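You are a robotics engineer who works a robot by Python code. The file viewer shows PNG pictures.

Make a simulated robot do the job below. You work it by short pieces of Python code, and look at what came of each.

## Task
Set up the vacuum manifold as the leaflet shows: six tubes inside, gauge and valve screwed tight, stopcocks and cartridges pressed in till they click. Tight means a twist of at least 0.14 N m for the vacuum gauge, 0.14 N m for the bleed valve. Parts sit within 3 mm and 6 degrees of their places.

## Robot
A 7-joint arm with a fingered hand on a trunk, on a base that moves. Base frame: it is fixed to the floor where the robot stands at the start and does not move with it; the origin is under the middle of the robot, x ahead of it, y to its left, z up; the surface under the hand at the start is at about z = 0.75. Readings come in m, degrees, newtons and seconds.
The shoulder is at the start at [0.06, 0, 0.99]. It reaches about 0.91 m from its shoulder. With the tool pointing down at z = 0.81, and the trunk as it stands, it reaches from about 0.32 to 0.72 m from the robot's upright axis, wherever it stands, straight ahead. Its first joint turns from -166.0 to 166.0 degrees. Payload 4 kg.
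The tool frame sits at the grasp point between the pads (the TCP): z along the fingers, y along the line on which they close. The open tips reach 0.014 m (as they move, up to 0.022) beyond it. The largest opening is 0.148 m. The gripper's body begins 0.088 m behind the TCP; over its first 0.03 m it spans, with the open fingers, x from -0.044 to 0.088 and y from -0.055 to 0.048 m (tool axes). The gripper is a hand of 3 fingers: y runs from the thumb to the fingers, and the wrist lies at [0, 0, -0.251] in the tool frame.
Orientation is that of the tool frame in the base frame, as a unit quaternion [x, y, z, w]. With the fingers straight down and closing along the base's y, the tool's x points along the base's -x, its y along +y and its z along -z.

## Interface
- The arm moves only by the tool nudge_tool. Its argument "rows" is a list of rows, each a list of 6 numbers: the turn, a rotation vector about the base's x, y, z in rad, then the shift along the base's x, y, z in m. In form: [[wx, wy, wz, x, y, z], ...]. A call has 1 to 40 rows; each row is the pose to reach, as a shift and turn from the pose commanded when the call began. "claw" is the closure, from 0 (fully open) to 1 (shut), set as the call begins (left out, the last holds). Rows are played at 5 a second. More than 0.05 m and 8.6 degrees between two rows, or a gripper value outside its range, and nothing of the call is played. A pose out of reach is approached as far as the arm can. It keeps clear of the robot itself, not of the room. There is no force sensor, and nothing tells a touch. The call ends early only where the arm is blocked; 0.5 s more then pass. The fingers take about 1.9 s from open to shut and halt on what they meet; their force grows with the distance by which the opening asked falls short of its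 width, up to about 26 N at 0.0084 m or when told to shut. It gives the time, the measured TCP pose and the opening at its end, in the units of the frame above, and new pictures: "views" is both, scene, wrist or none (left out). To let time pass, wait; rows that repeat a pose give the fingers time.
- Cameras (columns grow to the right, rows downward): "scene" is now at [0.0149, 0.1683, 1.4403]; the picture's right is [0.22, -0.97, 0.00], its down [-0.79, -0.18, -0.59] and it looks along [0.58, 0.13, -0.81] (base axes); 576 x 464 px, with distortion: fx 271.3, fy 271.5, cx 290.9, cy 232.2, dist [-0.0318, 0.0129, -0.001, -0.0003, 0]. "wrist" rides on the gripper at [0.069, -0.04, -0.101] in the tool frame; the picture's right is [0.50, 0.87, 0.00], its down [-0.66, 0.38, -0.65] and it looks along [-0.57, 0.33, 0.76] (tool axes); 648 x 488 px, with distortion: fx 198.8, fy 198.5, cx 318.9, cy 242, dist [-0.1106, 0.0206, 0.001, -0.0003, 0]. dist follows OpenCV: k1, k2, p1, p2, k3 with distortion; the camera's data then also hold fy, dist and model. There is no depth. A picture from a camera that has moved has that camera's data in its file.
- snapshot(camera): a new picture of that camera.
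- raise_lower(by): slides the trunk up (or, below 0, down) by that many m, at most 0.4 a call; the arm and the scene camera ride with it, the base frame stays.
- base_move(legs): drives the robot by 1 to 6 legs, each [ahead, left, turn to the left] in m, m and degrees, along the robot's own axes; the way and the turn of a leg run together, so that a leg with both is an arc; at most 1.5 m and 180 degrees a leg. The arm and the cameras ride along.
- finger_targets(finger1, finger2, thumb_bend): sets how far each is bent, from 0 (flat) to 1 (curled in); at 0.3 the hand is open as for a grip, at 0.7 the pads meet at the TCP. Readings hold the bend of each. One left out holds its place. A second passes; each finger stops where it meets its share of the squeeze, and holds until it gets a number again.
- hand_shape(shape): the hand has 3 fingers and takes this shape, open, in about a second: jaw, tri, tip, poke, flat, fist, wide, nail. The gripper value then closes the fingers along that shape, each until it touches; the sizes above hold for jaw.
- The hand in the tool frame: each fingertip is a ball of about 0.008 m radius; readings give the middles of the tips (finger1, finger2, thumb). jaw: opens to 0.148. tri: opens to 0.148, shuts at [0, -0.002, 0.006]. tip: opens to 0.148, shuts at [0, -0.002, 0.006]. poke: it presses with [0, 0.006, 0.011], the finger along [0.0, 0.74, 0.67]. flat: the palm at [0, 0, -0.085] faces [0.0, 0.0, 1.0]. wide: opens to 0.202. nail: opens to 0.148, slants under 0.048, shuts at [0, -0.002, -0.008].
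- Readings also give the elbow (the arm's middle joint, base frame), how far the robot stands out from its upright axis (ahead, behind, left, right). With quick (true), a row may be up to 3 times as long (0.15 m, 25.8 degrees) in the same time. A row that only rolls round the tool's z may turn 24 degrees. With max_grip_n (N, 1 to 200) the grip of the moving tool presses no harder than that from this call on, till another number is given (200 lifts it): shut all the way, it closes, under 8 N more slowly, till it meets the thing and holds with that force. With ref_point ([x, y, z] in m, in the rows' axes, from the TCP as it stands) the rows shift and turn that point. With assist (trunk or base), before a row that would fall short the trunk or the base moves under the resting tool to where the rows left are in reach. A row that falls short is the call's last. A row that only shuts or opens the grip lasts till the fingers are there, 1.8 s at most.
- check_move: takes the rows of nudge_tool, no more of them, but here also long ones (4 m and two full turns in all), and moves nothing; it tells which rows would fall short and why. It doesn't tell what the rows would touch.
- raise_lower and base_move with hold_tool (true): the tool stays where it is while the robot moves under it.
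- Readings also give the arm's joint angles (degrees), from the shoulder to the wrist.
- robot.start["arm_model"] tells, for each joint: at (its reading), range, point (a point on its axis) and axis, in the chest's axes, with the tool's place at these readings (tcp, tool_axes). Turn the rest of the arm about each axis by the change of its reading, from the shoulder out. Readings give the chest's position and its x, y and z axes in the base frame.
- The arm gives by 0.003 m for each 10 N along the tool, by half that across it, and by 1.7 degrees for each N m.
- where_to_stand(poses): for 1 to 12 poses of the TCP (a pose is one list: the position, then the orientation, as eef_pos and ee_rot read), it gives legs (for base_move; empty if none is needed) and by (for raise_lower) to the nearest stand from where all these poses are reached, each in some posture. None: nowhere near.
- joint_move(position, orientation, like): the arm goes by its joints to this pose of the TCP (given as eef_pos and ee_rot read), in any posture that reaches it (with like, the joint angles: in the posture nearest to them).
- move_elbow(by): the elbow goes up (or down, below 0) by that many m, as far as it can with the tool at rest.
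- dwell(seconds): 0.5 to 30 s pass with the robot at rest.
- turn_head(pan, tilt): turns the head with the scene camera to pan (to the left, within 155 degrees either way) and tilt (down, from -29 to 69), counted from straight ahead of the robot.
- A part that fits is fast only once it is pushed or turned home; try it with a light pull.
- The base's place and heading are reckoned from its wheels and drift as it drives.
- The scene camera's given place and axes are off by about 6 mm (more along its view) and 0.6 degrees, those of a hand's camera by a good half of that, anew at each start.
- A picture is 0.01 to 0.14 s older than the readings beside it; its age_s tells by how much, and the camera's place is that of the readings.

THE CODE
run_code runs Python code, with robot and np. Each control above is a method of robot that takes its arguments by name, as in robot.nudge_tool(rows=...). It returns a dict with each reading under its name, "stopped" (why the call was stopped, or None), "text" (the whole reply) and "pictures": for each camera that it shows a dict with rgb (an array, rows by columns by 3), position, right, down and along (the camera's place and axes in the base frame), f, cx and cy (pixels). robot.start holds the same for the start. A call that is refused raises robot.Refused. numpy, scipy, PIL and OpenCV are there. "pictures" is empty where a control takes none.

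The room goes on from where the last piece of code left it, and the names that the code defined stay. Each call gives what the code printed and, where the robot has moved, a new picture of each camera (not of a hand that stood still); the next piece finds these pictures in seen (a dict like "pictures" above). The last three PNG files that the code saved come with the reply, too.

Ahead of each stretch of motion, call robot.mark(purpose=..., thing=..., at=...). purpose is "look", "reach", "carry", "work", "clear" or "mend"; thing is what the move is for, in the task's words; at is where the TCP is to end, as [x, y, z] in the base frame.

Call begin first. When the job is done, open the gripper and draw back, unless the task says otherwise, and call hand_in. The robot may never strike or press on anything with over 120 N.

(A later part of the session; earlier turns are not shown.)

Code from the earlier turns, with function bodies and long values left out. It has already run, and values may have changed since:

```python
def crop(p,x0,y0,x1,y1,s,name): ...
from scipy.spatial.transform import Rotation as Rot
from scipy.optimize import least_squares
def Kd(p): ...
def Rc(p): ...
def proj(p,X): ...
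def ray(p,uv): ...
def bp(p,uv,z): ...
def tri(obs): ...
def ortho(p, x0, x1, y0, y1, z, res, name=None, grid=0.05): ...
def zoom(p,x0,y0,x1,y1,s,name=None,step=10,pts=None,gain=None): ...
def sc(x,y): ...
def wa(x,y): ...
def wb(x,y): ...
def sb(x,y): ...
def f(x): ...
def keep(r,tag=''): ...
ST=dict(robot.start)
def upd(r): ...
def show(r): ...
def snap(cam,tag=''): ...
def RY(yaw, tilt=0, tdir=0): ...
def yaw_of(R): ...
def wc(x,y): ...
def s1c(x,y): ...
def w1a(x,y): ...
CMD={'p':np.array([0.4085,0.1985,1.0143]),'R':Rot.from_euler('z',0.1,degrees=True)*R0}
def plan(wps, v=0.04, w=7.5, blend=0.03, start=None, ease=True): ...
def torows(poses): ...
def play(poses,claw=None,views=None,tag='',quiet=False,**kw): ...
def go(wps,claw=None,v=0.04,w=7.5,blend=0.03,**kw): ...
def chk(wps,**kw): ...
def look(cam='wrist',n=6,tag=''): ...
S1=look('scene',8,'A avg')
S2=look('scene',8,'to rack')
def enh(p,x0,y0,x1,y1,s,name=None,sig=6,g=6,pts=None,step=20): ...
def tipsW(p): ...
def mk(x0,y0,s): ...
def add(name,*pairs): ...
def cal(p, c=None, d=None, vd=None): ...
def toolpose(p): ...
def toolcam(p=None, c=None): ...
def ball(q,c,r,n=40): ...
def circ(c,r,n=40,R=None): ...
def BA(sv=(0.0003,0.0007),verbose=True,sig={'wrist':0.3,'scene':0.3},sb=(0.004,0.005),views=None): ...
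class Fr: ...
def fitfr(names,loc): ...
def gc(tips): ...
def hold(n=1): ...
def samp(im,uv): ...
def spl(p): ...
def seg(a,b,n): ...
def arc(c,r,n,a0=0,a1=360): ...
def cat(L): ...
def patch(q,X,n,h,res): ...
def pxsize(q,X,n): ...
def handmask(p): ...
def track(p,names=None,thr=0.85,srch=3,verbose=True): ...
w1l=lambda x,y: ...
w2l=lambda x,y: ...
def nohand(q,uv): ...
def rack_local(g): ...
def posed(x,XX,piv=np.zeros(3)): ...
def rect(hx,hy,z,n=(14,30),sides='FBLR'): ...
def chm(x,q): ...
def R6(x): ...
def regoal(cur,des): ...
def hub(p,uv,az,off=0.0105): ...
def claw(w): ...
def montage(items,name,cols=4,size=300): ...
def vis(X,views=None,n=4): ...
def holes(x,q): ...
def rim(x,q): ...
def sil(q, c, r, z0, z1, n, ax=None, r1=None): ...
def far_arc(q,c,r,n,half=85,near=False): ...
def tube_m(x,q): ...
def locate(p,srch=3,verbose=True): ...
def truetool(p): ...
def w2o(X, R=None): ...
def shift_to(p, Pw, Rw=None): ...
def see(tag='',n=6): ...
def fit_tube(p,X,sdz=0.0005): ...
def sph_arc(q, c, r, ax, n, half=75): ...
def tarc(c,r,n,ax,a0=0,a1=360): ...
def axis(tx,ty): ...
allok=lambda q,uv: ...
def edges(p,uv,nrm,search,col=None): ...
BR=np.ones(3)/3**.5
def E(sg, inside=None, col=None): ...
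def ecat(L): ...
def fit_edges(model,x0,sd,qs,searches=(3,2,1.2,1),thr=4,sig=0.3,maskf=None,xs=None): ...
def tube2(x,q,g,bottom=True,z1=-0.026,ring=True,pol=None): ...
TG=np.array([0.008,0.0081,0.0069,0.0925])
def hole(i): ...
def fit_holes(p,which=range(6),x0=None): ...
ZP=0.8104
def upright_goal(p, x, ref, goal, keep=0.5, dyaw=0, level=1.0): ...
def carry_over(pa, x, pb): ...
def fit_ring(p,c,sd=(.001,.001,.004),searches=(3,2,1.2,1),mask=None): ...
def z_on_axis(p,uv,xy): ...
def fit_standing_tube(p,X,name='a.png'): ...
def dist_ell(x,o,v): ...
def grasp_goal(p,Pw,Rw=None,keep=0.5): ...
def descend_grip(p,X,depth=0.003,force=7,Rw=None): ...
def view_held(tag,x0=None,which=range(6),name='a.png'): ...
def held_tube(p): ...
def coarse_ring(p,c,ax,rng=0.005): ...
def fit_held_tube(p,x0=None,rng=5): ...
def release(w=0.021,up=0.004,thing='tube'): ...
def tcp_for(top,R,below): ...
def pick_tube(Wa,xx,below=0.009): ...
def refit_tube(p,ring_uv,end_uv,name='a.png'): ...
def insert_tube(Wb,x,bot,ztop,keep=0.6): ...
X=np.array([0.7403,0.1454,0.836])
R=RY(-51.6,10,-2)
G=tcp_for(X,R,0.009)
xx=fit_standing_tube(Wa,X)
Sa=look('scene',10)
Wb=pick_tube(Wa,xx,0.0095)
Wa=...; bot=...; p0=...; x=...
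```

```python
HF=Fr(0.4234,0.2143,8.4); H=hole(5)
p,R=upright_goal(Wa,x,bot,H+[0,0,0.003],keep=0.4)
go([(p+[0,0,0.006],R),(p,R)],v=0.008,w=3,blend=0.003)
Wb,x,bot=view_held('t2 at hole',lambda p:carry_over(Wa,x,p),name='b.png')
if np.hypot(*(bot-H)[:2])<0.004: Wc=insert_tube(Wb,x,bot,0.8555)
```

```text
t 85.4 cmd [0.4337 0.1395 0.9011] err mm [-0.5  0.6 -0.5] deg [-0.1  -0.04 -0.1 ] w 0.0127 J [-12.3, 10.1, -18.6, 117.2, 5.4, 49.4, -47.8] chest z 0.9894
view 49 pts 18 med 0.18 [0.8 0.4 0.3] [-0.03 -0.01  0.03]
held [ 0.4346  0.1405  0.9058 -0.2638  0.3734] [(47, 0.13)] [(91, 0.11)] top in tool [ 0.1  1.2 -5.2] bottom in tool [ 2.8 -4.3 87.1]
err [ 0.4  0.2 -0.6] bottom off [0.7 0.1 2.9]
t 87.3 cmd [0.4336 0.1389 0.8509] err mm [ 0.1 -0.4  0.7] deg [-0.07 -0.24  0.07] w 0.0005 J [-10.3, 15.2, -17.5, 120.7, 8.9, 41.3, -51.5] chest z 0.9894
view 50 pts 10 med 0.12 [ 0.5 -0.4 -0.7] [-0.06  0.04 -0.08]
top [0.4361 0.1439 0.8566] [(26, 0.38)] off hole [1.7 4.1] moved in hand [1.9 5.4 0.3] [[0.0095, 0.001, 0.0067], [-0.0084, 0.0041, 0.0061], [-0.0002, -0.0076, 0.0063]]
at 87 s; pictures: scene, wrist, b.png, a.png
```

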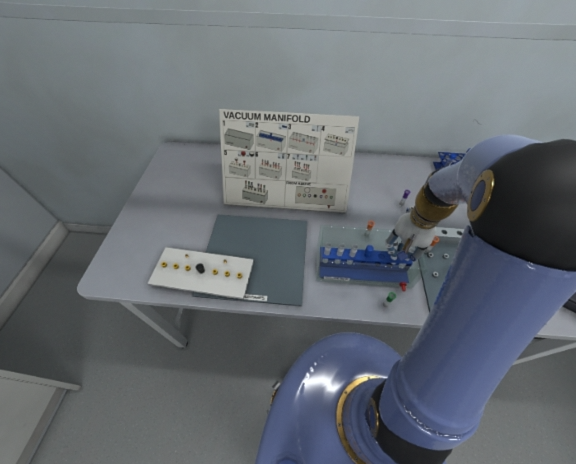

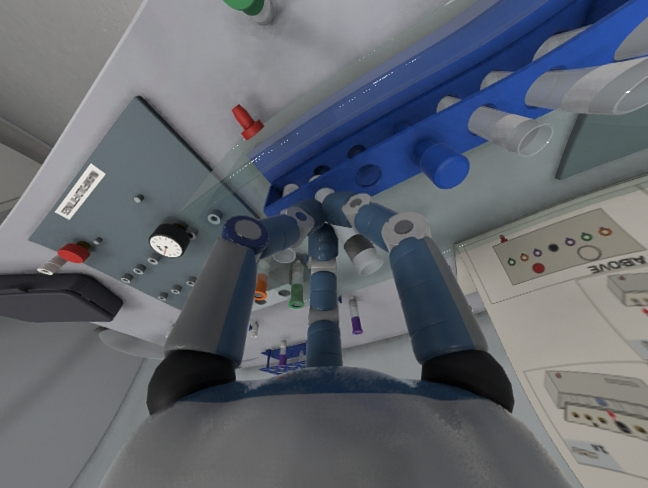

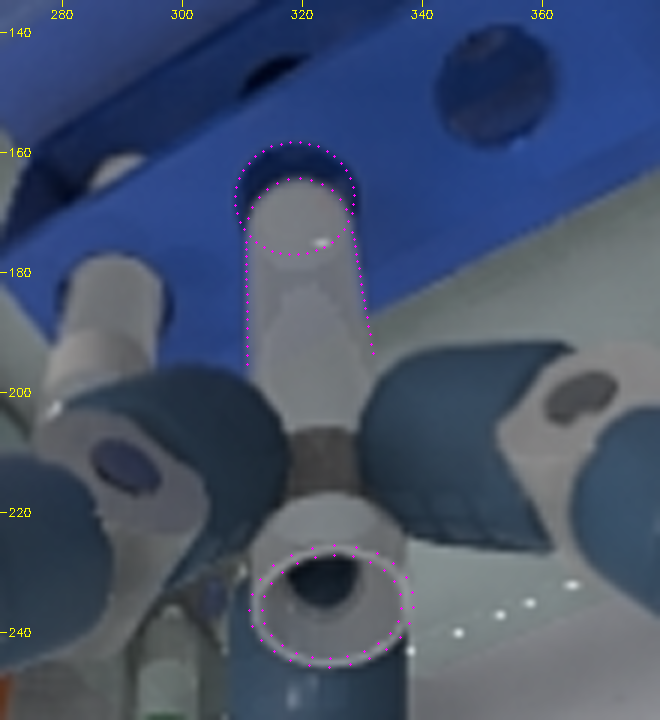

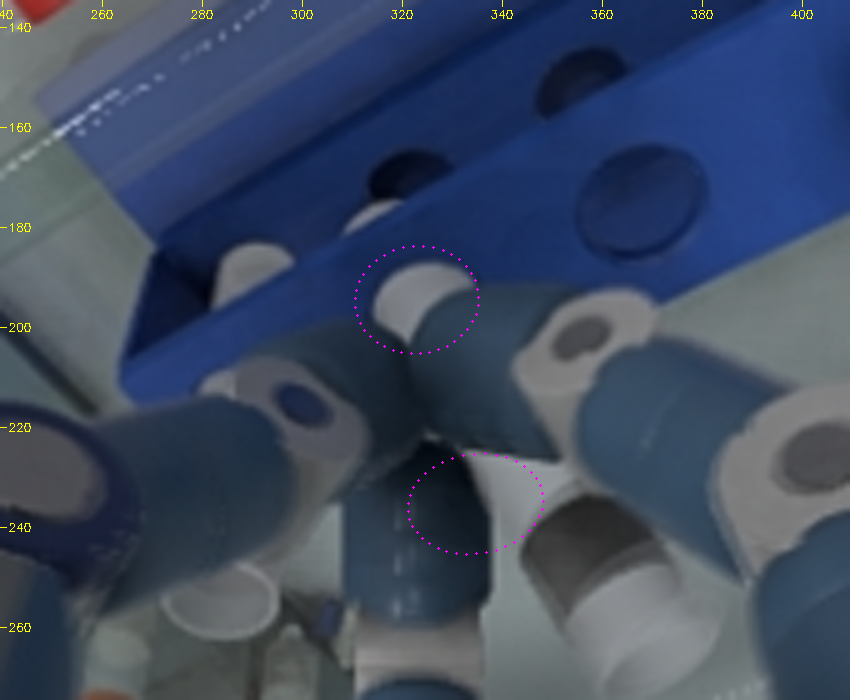

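```python
Wc=see('t2 slipped',10); q=cal(Wc); Sa=look('scene',12); locate(Sa); qs=cal(Sa)
hx=fit_holes(Wc,[3])
zoom(Wc,290,155,410,290,8,'a.png',10,gain=True)
zoom(Sa,365,215,425,280,15,'b.png',10,gain=True)
print(truetool(Wc)[0],tipsW(Wc))
```

```text
view 51 pts 10 med 0.13 [ 0.4 -0.4 -1. ] [-0.05  0.05 -0.09]
view 52 pts 46 med 0.07 [ 0. -0.  0.] [ 0. -0. -0.]
holes [0.4252 0.2149 8.4074 0.8105] [(13, 0.16)]
[0.43367627 0.13772857 0.85081228] [[0.42904267 0.14667516 0.84469956]
 [0.44252723 0.134559   0.8460207 ]
 [0.42831146 0.13372699 0.84484189]]
at 87 s; pictures: a.png, b.png
```

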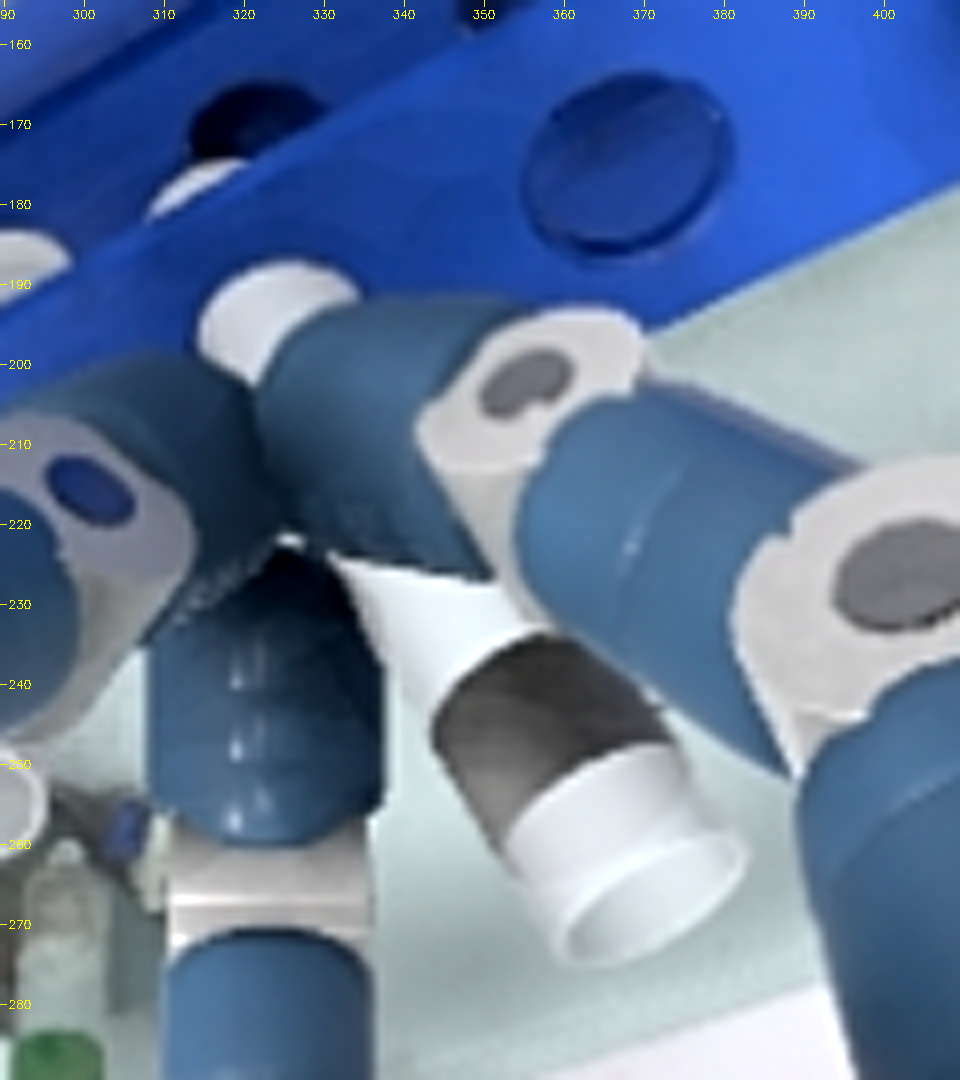

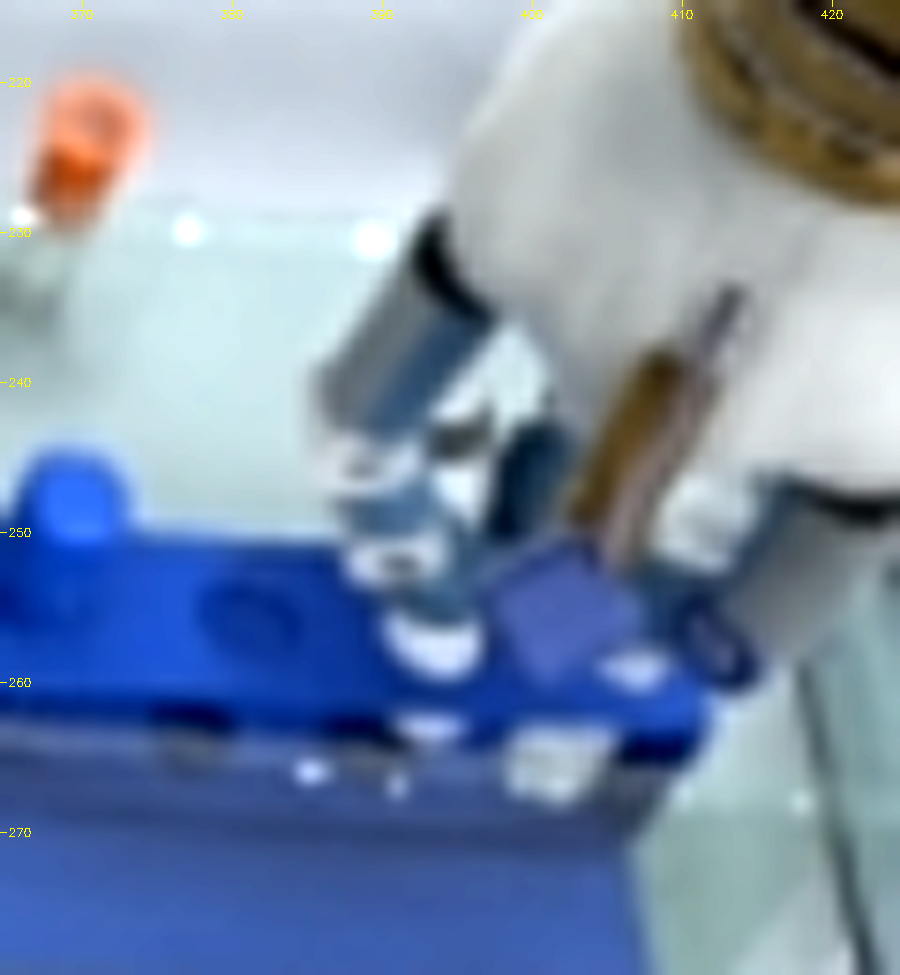

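```python
HF=Fr(*hx[:3]); H=hole(5)
def f(x):
    ax=axis(x[3],x[4]); c=x[:3]; ph=c+ax*(ZP-0.002-c[2])/ax[2]
    e=np.linalg.norm(proj(q,tarc(c,0.0081,360,ax)[0])[:,None]-np.array([[382.7,262],[359,271.3],[363,275.2],[378,258.7],[373,272]]),axis=2).min(0)
    return np.r_[proj(q,c)[0]-[370.8,267],(ph-H)[:2]*1500,e]
x1=least_squares(f,[0.455,0.155,0.87,20,15]).x; print(x1.round(4),f(x1).round(2))
def m(x,q):
    c=np.array(x[:3]); ax=axis(x[3],x[4]); return ecat([E(s) for s in sil(q,c,0.008,-0.035,-0.002,16,ax)]+[E(tarc(c,TG[1],24,ax),c,BR),E(tarc(c,TG[2],24,ax),c,-BR)]+[E(sph_arc(q,c-ax*(TG[3]-TG[0]),0.008,ax,8,45))])
x,sd,st=fit_edges(m,x1,[.002,.002,.002,2,2],[q],searches=(1.5,1.2,1),thr=2); ax=axis(x[3],x[4]); print(x.round(4),st,'end centre',x[:3]-ax*(TG[3]-TG[0]),'at plate',(x[:3]+ax*(ZP-0.002-x[2])/ax[2]-H)*1000)
zoom(Wc,290,155,410,290,8,'a.png',10,gain=True,pts=proj(q,np.r_[tube2(x,q,TG,z1=-0.002)[0],circ(H,0.0094)]))
zoom(Sa,365,215,425,280,15,'b.png',10,gain=True,pts=proj(qs,np.r_[tube2(x,qs,TG,z1=-0.002)[0],circ(H,0.0094)]))
print('lower hole z', z_on_axis(Wc,(322.5,173.5),H),z_on_axis(Wc,(356,153),hole(4)))
```

```text
[ 0.4535  0.1586  0.8724 15.0856 15.8572] [ 0.08  0.24  0.02 -0.01  0.21  0.13  0.14  0.12  0.4 ]
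[ 0.454   0.1586  0.872  14.705  15.7686] [(81, 0.18)] end centre [0.43332255 0.13629847 0.79319645] at plate [ 1.09726225  0.15717897 -2.        ]
lower hole z (np.float64(0.7696), np.float64(0.6)) (np.float64(0.7662), np.float64(0.33))
at 87 s; pictures: a.png, b.png
```

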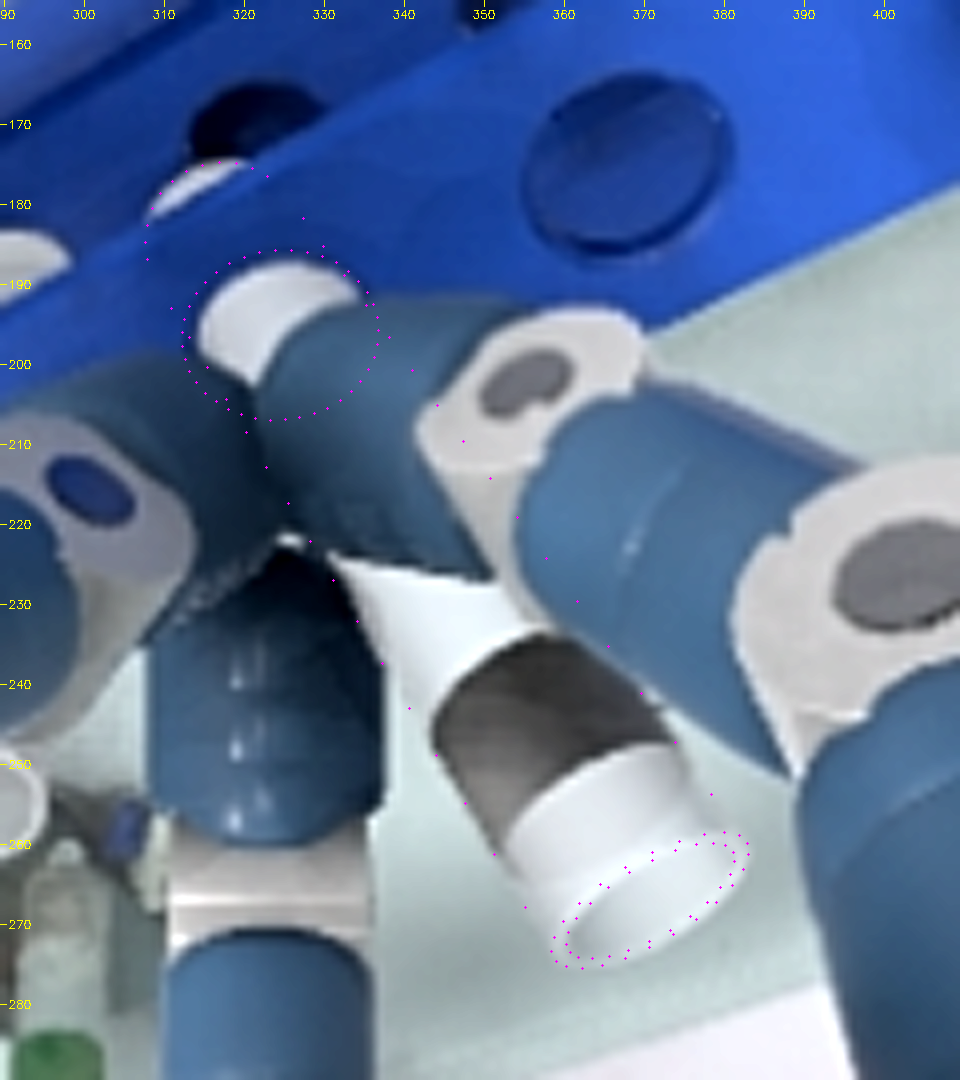

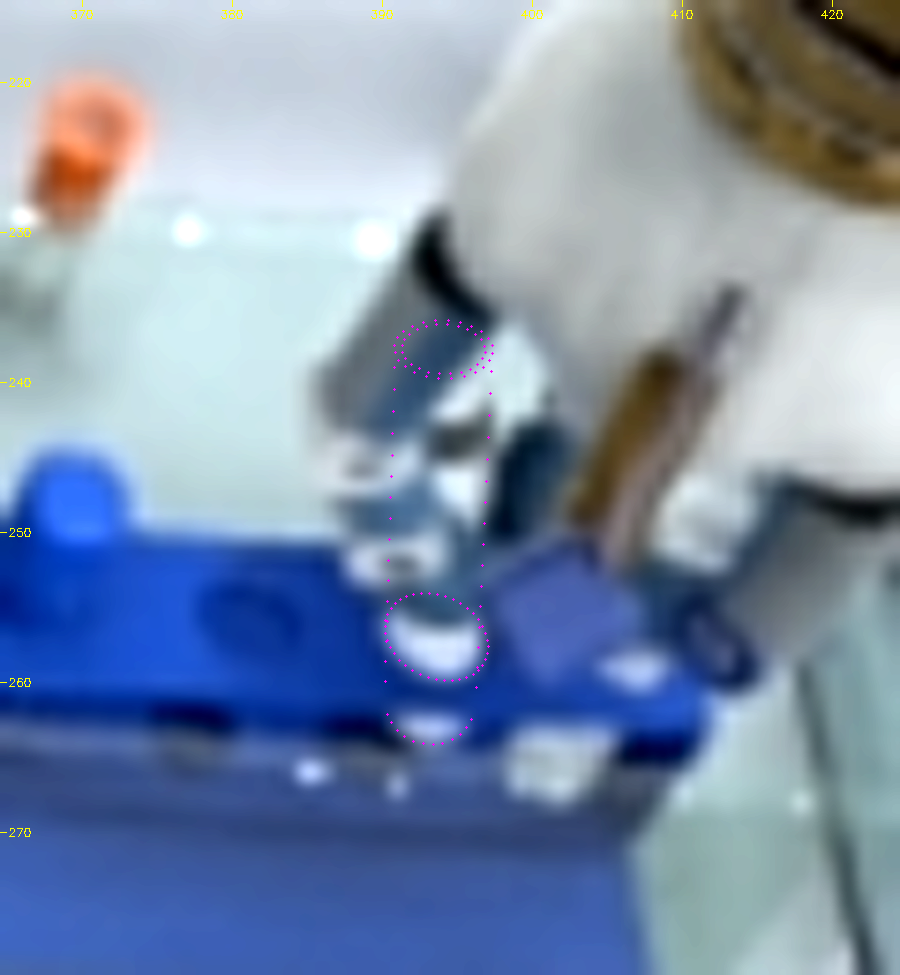

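```python
xl=x.copy(); axl=axis(x[3],x[4]); az=np.degrees(np.arctan2(-axl[1],-axl[0])); R=RY(-51.6,14,az)
Gl=xl[:3]-axl*0.010-R.apply([0,0,0.0053]); print(Gl,az)
robot.mark(purpose='mend',thing='tube',at=Gl.tolist())
p0=CMD['p'].copy()
go([(p0+[-0.001,-0.001,0.03],CMD['R'])],v=0.015)
go([(p0+[0.008,0.008,0.05],RY(-51.6,6,az)),(Gl+axl*0.028,R)],claw=claw(0.032),v=0.015,w=5,blend=0.008)
Wa=see('over leaning tube',8); q=cal(Wa)
x,sd,st=fit_edges(m,xl,[.002,.002,.001,2,2],[q],searches=(3,2,1.2,1),thr=2); print(x.round(4),st); tp,tR=truetool(Wa); print((tR.inv().apply(x[:3]-tp)*1000).round(1))
zoom(Wa,270,135,380,255,7,'a.png',10,pts=proj(q,np.r_[tube2(x,q,TG,z1=-0.002)[0],circ(H,0.0094)]));
```

```text
[0.4524384  0.15686691 0.86785258] -132.9037181895669
t 88.5 cmd [0.4326 0.1379 0.8809] err mm [-1.5 -0.   1.6] deg [-0.12 -0.35  0.06] w 0.0001 J [-11.0, 11.7, -17.9, 118.9, 6.9, 46.3, -49.6] chest z 0.9894
t 89.9 cmd [0.4593 0.1642 0.894 ] err mm [-0.9 -0.5  0.1] deg [-0.14 -0.16  0.04] w 0.0304 J [-21.3, 24.3, -20.5, 100.2, -1.9, 66.8, -36.0] chest z 0.9892
view 53 pts 9 med 0.12 [ 0.9  0.4 -0.7] [ 0.06 -0.04  0.03]
[ 0.4543  0.1585  0.873  15.0478 19.2553] [(48, 0.38)]
[-0.8 -2.3 22.5]
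at 90 s; pictures: scene, wrist, a.png
```

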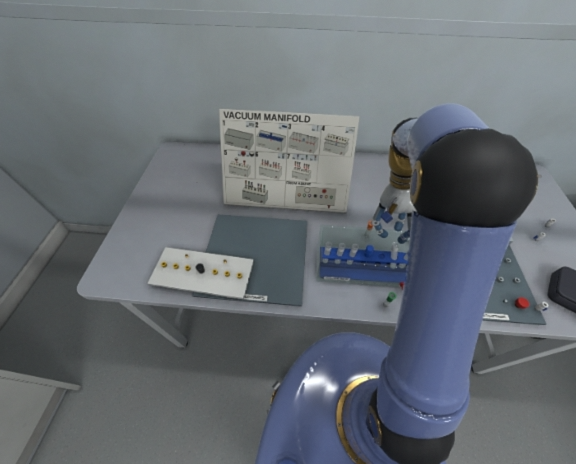

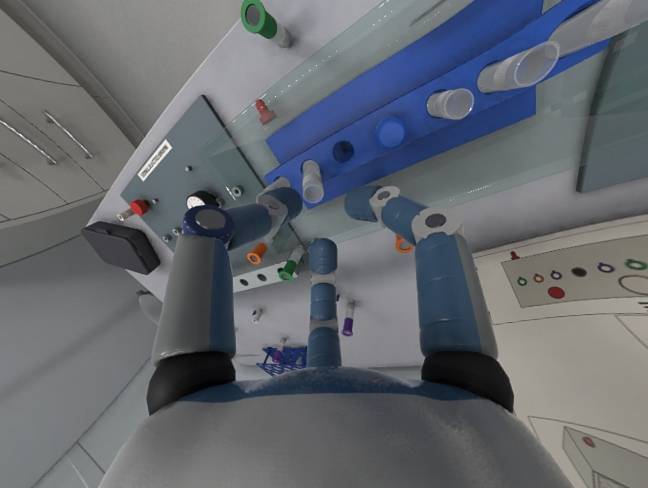

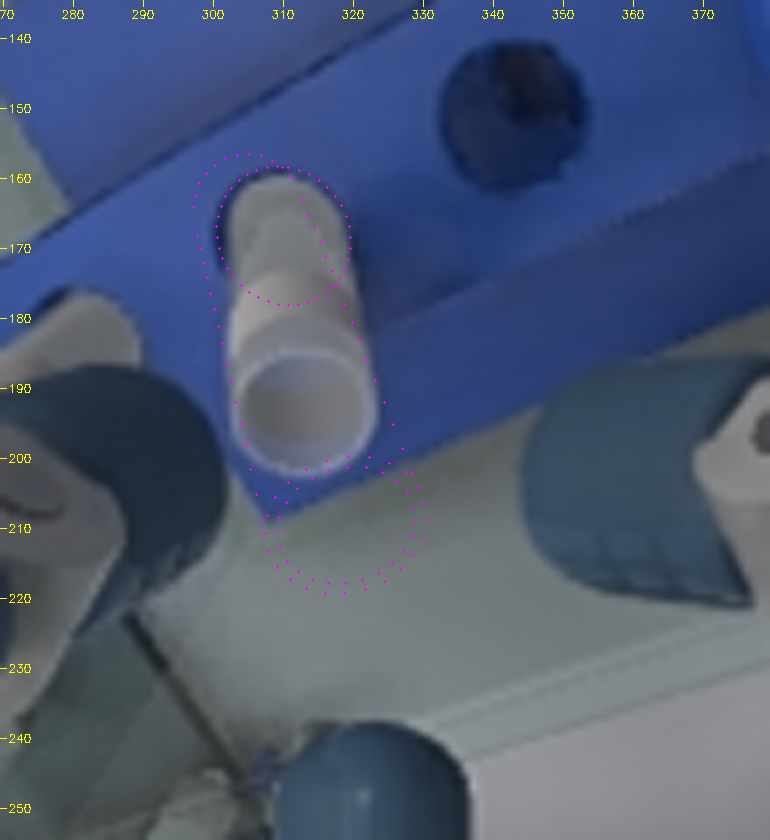

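```python
hx=fit_holes(Wa,[3]); HF=Fr(*hx[:3]); H=hole(5)
def f(x):
    ax=axis(x[3],x[4]); c=x[:3]; ph=c+ax*(ZP-0.002-c[2])/ax[2]
    e=np.linalg.norm(proj(q,tarc(c,0.0081,360,ax)[0])[:,None]-np.array([[302.5,193],[323.5,193],[313,183.5],[313,202.4]]),axis=2).min(0)
    return np.r_[proj(q,c)[0]-[313,193],(ph-H-[0.0007,0.0007,0])[:2]*1500,e]
x1=least_squares(f,[0.45,0.155,0.86,15,15]).x; print(x1.round(4),f(x1).round(2))
x,sd,st=fit_edges(lambda x,q:ecat([E(s) for s in sil(q,x[:3],0.008,-0.042,-0.002,16,axis(x[3],x[4]))]+[E(tarc(x[:3],TG[1],24,axis(x[3],x[4])),x[:3],BR),E(tarc(x[:3],TG[2],24,axis(x[3],x[4])),x[:3],-BR)]),x1,[.001,.001,.002,1,1],[q],searches=(1.2,1),thr=2)
ax=axis(x[3],x[4]); print(x.round(4),st,'end',x[:3]-ax*TG[3],'at plate',(x[:3]+ax*(ZP-0.002-x[2])/ax[2]-H)*1000)
zoom(Wa,270,135,380,255,7,'a.png',10,pts=proj(q,np.r_[tube2(x,q,TG,z1=-0.002)[0],circ(H,0.0094)]))
Sa=look('scene',12); locate(Sa); qs=cal(Sa); zoom(Sa,365,215,425,280,15,'b.png',10,gain=True,pts=proj(qs,np.r_[tube2(x,qs,TG,z1=-0.002)[0],circ(H,0.0094)]));
```

```text
holes [0.4253 0.2142 8.4074 0.8104] [(20, 0.24)]
[ 0.4472  0.1516  0.8546 12.3538 13.6705] [ 0.01  0.19  0.01 -0.    0.09  0.05  0.07  0.12]
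[ 0.4473  0.1514  0.8549 12.5226 13.4357] [(78, 0.13)] end [0.42775352 0.13041278 0.76691152] at plate [ 0.62203971  0.65908473 -2.        ]
view 54 pts 43 med 0.07 [ 0.1 -0.   0. ] [-0.   -0.01  0.  ]
at 90 s; pictures: a.png, b.png
```

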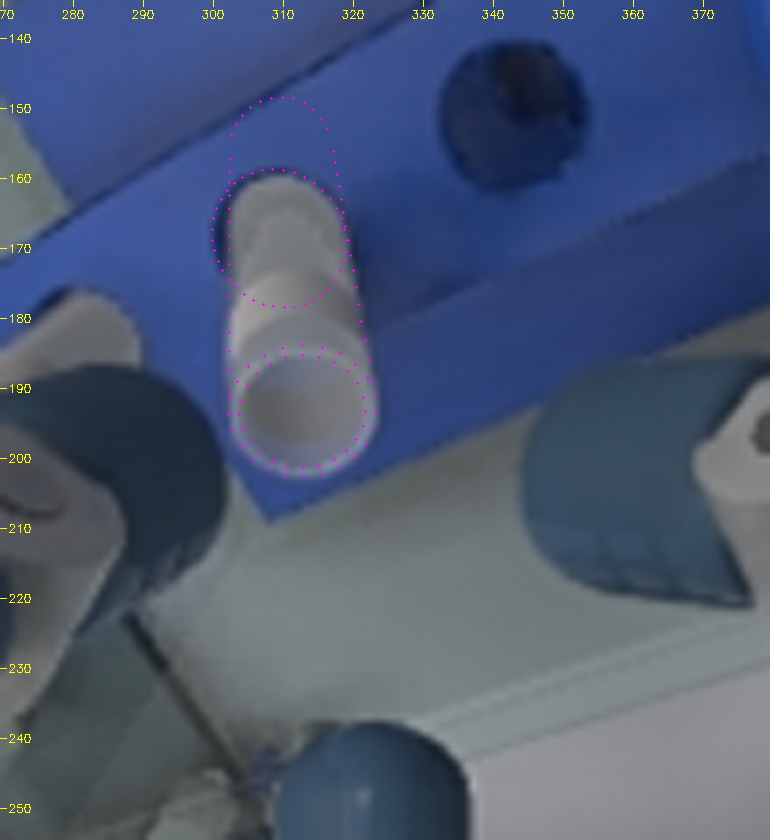

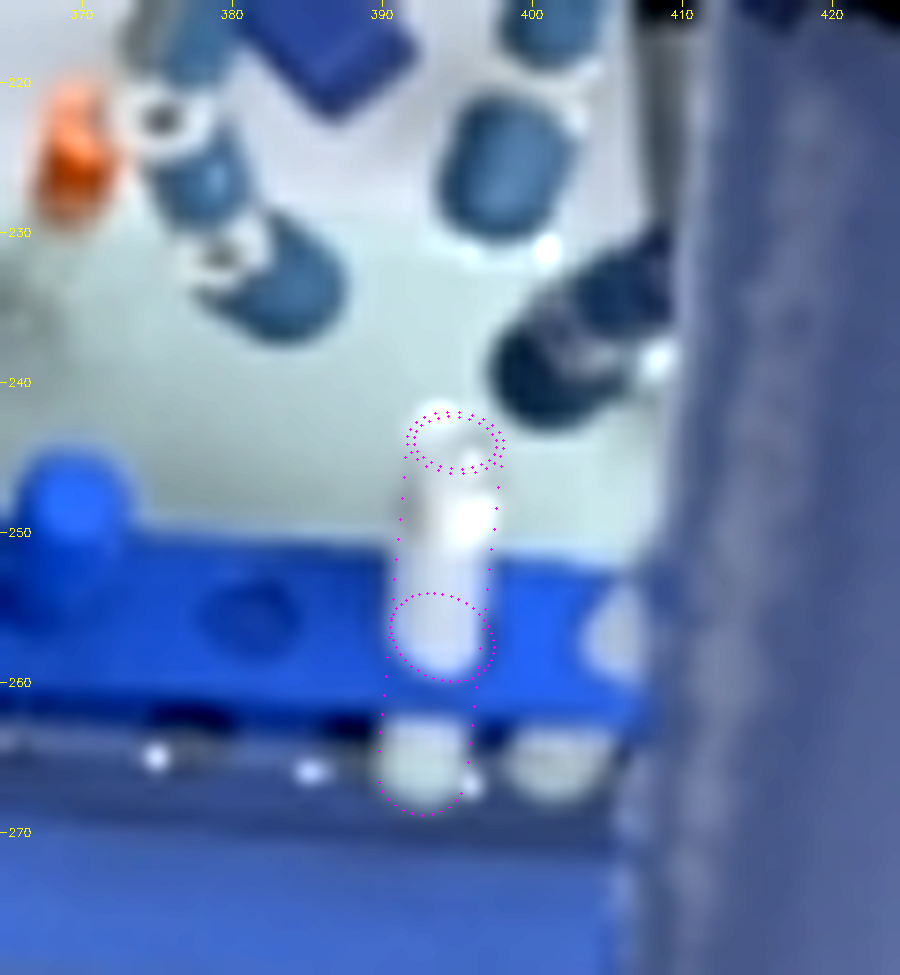

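```python
xl=x.copy(); axl=axis(x[3],x[4]); az=np.degrees(np.arctan2(-axl[1],-axl[0])); R=RY(-64,13,az)
Gl=xl[:3]-axl*0.010-R.apply([0,0,0.0053])
pc,Rcm=grasp_goal(Wa,Gl,R,keep=0.3)
go([(pc+axl*0.022,Rcm),(pc,Rcm)],claw=claw(0.027),v=0.01,w=5,blend=0.005)
Wb=see('at leaning tube',6); q=cal(Wb); tp,tR=truetool(Wb)
c=coarse_ring(Wb,xl[:3],axl); print(c,(tR.inv().apply(c-axl*0.01-tp)*1000).round(1),ST['fingertips'])
zoom(Wb,260,145,390,275,6,'a.png',10,pts=proj(q,np.r_[tube2(xl,q,TG,z1=-0.002)[0],circ(H,0.0094)]));
```

```text
t 91.4 cmd [0.446  0.1499 0.8504] err mm [-0.5  1.   1.2] deg [-0.18  0.22  0.03] w 0.0258 J [-21.1, 26.2, -22.5, 106.4, 0.2, 58.4, -26.4] chest z 0.9892
view 55 pts 7 med 0.17 [ 0.8  0.9 -0.2] [ 0.01 -0.01  0.06]
[0.44778574 0.15142096 0.85474021] [-0.2 -0.2  5.6] [[0.0172, 0.0105, 0.0061], [-0.019, 0.0094, 0.0052], [0.0003, -0.0215, 0.0058]]
at 91 s; pictures: scene, wrist, a.png
```

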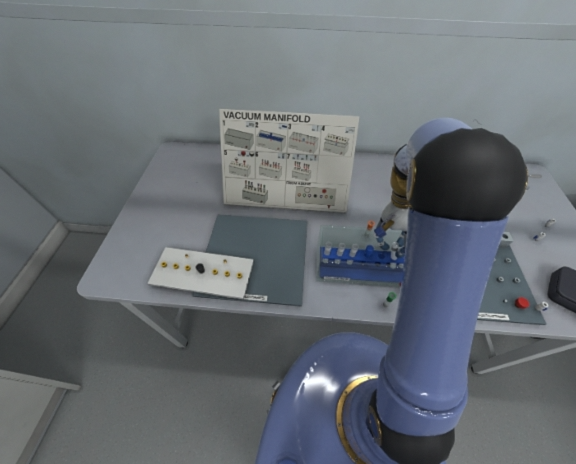

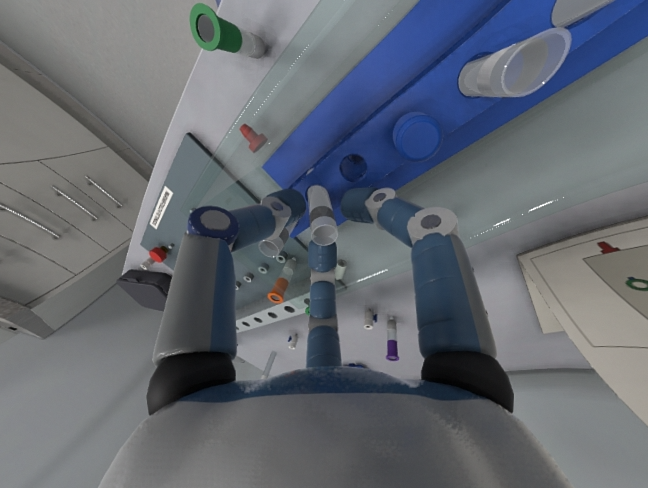

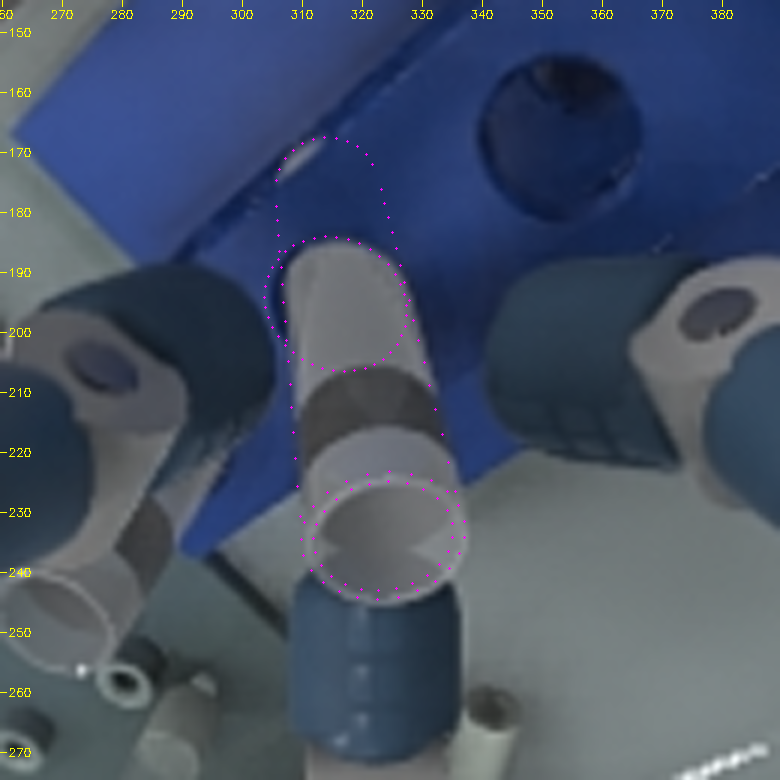

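```python
r=play(hold(1),claw=1.0,max_grip_n=7); print(r['fingertips'],gc(r['fingertips']))
Wb=see('regripped',4); q=cal(Wb); tp,tR=truetool(Wb)
c=coarse_ring(Wb,xl[:3],axl); print('top',c.round(4),(tR.inv().apply(c-tp)*1000).round(1))
piv=H-[0,0,0.002]; a=(c-piv); L=np.linalg.norm(a); a/=L; rv=Rot.align_vectors([[0,0,1]],[a])[0].as_rotvec(); print(L,np.degrees(np.linalg.norm(rv)))
wps=[]
for s,l in((0.05,0.004),(0.35,0.008),(0.7,0.01),(1,0.01)):
    D=Rot.from_rotvec(rv*s); Dh=Rot.from_rotvec(rv*s*0.87); top=piv+D.apply(a*(L+l)); wps.append(shift_to(Wb,top+Dh.apply(tp-c),Dh*tR))
go(wps,v=0.006,w=3.5,blend=0.002)
Wc=see('upright again',6); x0=carry_over(Wb,np.r_[c,0,0],Wc); c2,st=fit_ring(Wc,coarse_ring(Wc,x0[:3],np.array([0,0,1.])),(.002,.002,.0005),(1.2,1))
hx=fit_holes(Wc,[3]); HF=Fr(*hx[:3]); H=hole(5); print(c2.round(4),((c2-H)*1000).round(1),ST['fingertips'])
zoom(Wc,260,145,390,275,6,'a.png',10,pts=proj(cal(Wc),np.r_[circ(c2,0.008),circ(H,0.0094)]));
```

```text
t 92.5 cmd [0.446  0.1499 0.8504] err mm [-0.4  0.8  1.2] deg [-0.18  0.22  0.03] w 0.0107 J [-21.0, 26.3, -22.5, 106.4, 0.2, 58.3, -26.4] chest z 0.9891
[[0.0121, 0.0069, 0.0058], [-0.011, 0.0066, 0.0058], [-0.0004, -0.0139, 0.0057]] (array([ 0.00064247, -0.00037048]), np.float64(0.013569625790400061))
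view 56 pts 7 med 0.23 [ 0.9  0.9 -0.1] [ 0.   -0.01  0.07]
top [0.4493 0.1514 0.8544] [-0.3  1.9 -4.2]
0.04921662587858539 20.80628935745063
t 94.2 cmd [0.434 0.139 0.863] err mm [-0.4  1.5  0.9] deg [-0.05 -0.05  0.09] w 0.0112 J [-11.8, 13.8, -20.2, 120.3, 12.0, 43.2, -42.2] chest z 0.9892
view 57 pts 14 med 0.13 [-0.  -0.3 -0.6] [-0.09  0.05 -0.01]
holes [0.4258 0.2149 8.4099 0.8104] [(19, 0.46)]
[0.433  0.1385 0.8674] [-3.9 -1.9 57. ] [[0.0121, 0.0069, 0.0058], [-0.0093, 0.0059, 0.0053], [-0.0004, -0.0139, 0.0057]]
at 94 s; pictures: scene, wrist, a.png
```

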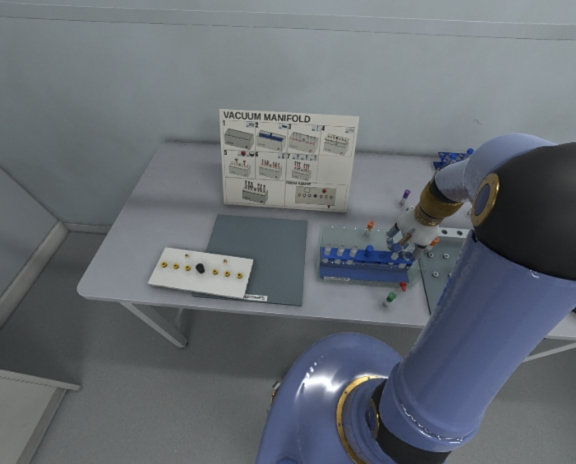

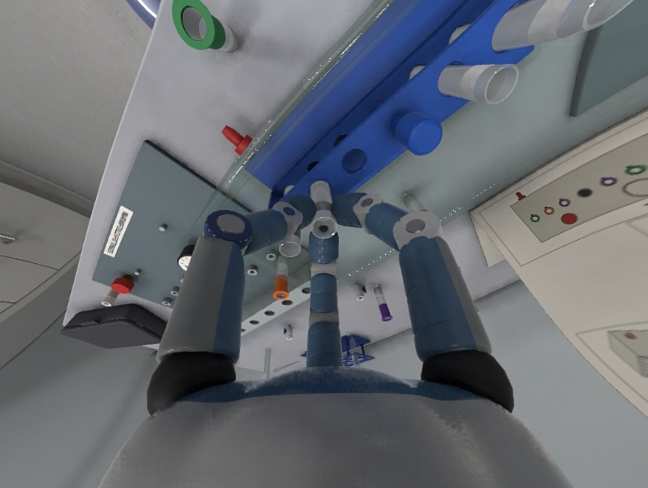

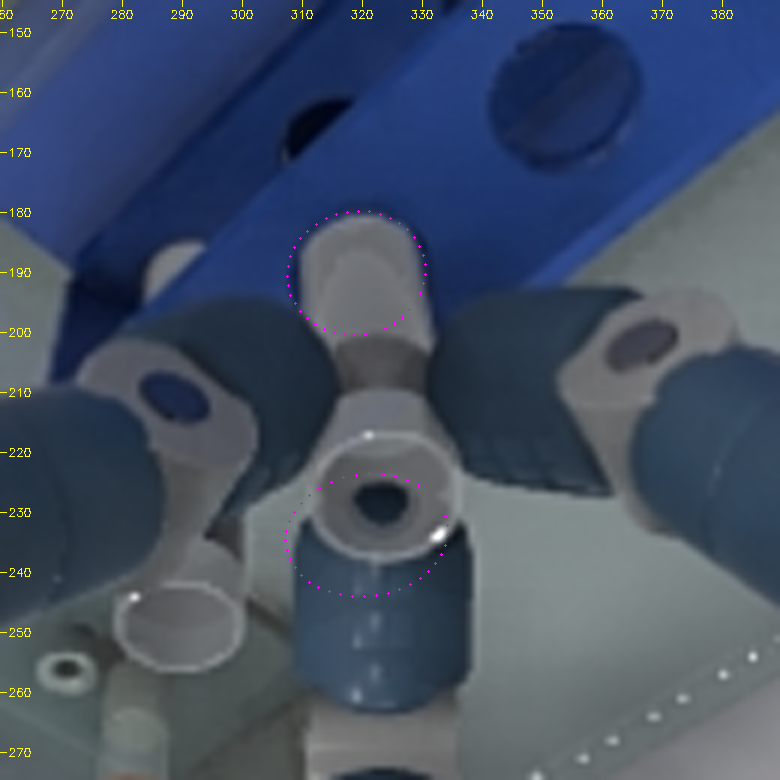

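```python
q=cal(Wc); tp,tR=truetool(Wc); g=gc(Wc['tips'])[0]
zs=np.arange(-0.008,0.008,0.0005); d=[np.linalg.norm(proj(q,tp+tR.apply([g[0],g[1],z]))[0]-[324,227.5]) for z in zs]; z0=zs[np.argmin(d)]; print(g,z0,min(d))
c0=bp(q,(324,227.5),(tp+tR.apply([g[0],g[1],z0]))[2])[0]
c2,st=fit_ring(Wc,c0,(.002,.002,.002),(1.2,1)); print(c0.round(4),c2.round(4),st,((c2-H)*1000).round(1),(tR.inv().apply(c2-tp)*1000).round(1))
x,sd,st=fit_edges(lambda x,q:ecat([E(s) for s in sil(q,x[:3],0.008,-0.045,-0.03,8,axis(x[3],x[4]))]+[E(tarc(x[:3],TG[1],24,axis(x[3],x[4])),x[:3],BR),E(tarc(x[:3],TG[2],24,axis(x[3],x[4])),x[:3],-BR)]),np.r_[c2,0,0],[.001,.001,.001,2,2],[q],searches=(1.5,1.2,1),thr=2); print(x.round(4),st)
zoom(Wc,280,155,370,255,9,'a.png',10,pts=proj(q,np.r_[tube2(x,q,TG,z1=-0.002)[0],circ(H,0.0094),circ([*H[:2],0.7695],0.0094)]));
```

```text
[ 0.00174741 -0.0010345 ] 6.938893903907228e-18 1.125581380147597
[0.433  0.1414 0.8633] [0.4316 0.142  0.8652] [(46, 0.26)] [-5.3  1.6 54.8] [ 3.1 -1.3 -1.9]
[ 0.4325  0.1415  0.8639 -3.8826  0.1139] [(60, 0.13)]
at 94 s; pictures: a.png
```

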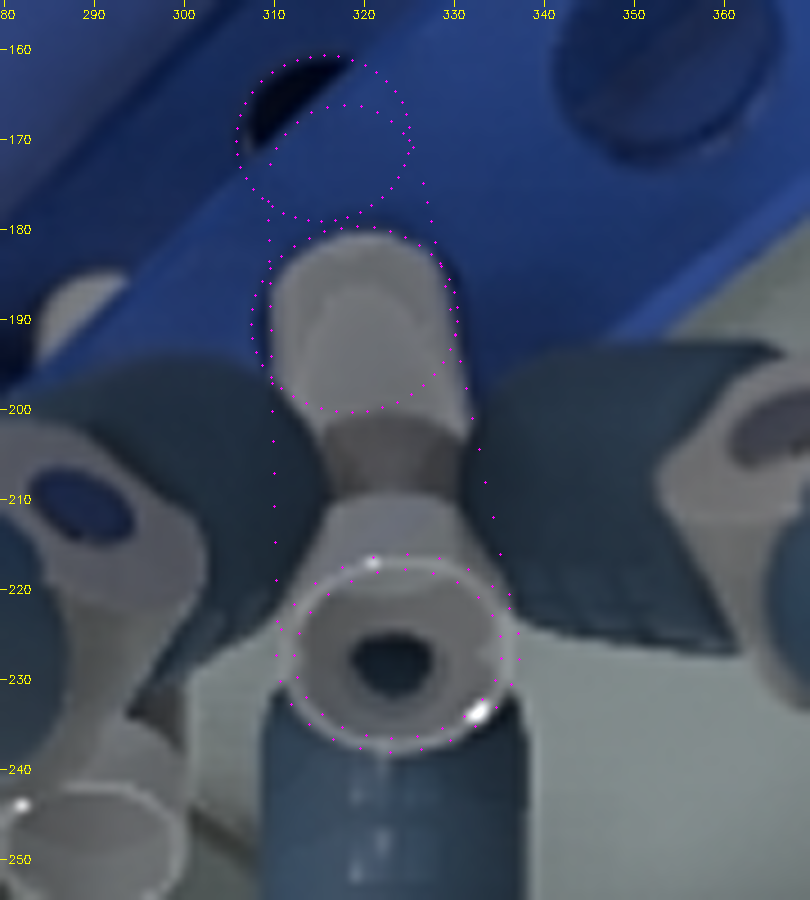

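```python
ax=axis(x[3],x[4]); ref=x[:3]+ax*(ZP-0.002-x[2])/ax[2]
p1,R1=upright_goal(Wc,x,ref,H-[0,0,0.001],keep=1.0)
go([(p1,R1),(p1+[0,0,-0.008],R1)],v=0.004,w=2,blend=0.001)
Wd=see('lowered',6); q=cal(Wd); x0=carry_over(Wc,x,Wd); c2,st=fit_ring(Wd,coarse_ring(Wd,x0[:3],np.array([0,0,1.])),(.002,.002,.001),(1.2,1)); print(c2.round(4),st,((c2-H)*1000).round(1),((c2-x0[:3])*1000).round(1),ST['fingertips'])
zoom(Wd,270,150,380,265,8,'a.png',10,pts=proj(q,np.r_[circ(c2,0.008),circ(H,0.0094),circ([*H[:2],0.7695],0.0094)]));
```

```text
t 95.7 cmd [0.4384 0.1379 0.856 ] err mm [-1.7  0.5 -0.2] deg [ 0.11 -0.04 -0.  ] w 0.011 J [-11.0, 17.5, -19.9, 116.7, 12.3, 47.3, -42.3] chest z 0.9892
view 58 pts 14 med 0.09 [ 0.6 -0.8 -0.3] [-0.06  0.   -0.05]
[0.4358 0.14   0.8564] [(47, 0.14)] [-1.1 -0.4 46. ] [-0.1 -0.2 -0.1] [[0.0121, 0.0069, 0.0058], [-0.0093, 0.0059, 0.0053], [-0.0004, -0.0139, 0.0057]]
at 96 s; pictures: scene, wrist, a.png
```

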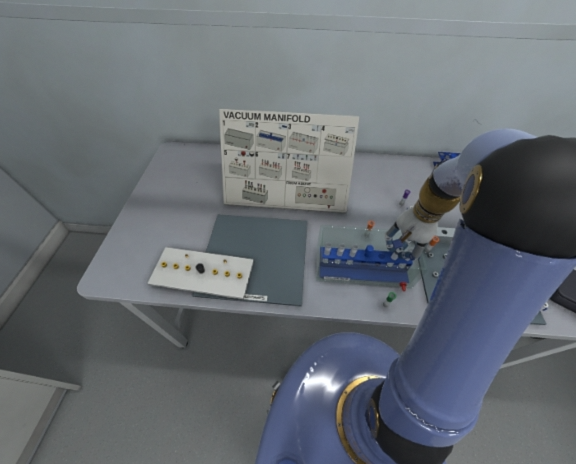

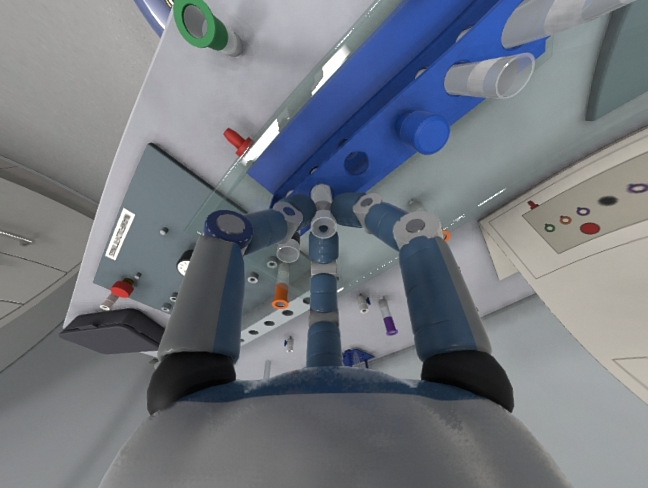

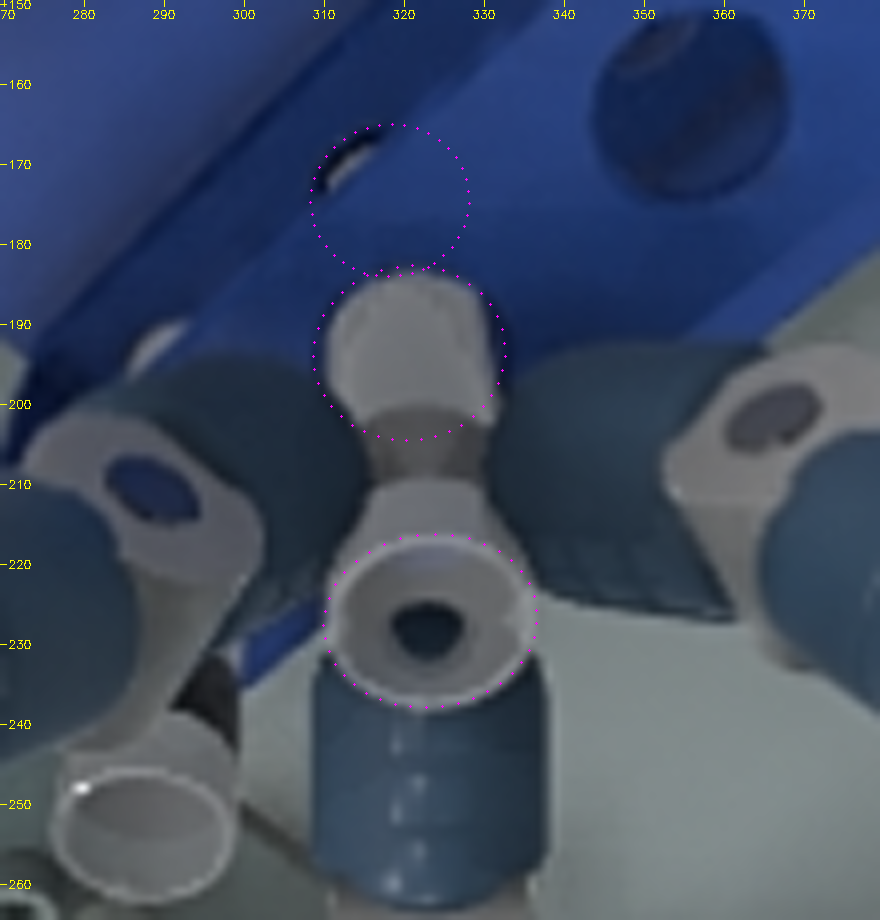

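```python
p0=release(0.021)
r=go([(p0+[0,0,0.04],CMD['R'],0.025),([0.47,0.13,0.93],RY(-45))],claw=claw(0.034),blend=0.015)
Wa=see('after t2',6); hx=fit_holes(Wa,[3]); HF=Fr(*hx[:3])
zoom(Wa,220,20,560,220,4,'a.png',20,pts=proj(cal(Wa),np.concatenate([circ([*hole(i)[:2],0.851],0.008,20) for i in(1,2,3,5,6)])))
zoom(S2,440,300,576,400,7,'b.png',20,gain=True)
print(bp(cal(S2),[(475,372),(575,345),(492,355)],0.02).round(3), bp(cal(S1),[(185,345),(178,310)],0.02).round(3))
```

```text
t 98.9 cmd [0.47 0.13 0.93] err mm [ 0.4  1.  -0.7] deg [ 0.    0.   -0.18] w 0.0336 J [-10.1, 16.2, -17.9, 103.1, 5.5, 61.4, -54.8] chest z 0.9892
view 59 pts 19 med 0.18 [0.5 0.6 0.5] [ 0.03 -0.01 -0.02]
holes [0.4259 0.2144 8.4097 0.8104] [(18, 0.25)]
[[ 0.408 -0.496  0.02 ]
 [ 0.656 -1.023  0.02 ]
 [ 0.509 -0.593  0.02 ]] [[0.208 0.918 0.02 ]
 [0.366 1.035 0.02 ]]
at 99 s; pictures: scene, wrist, a.png, b.png
```

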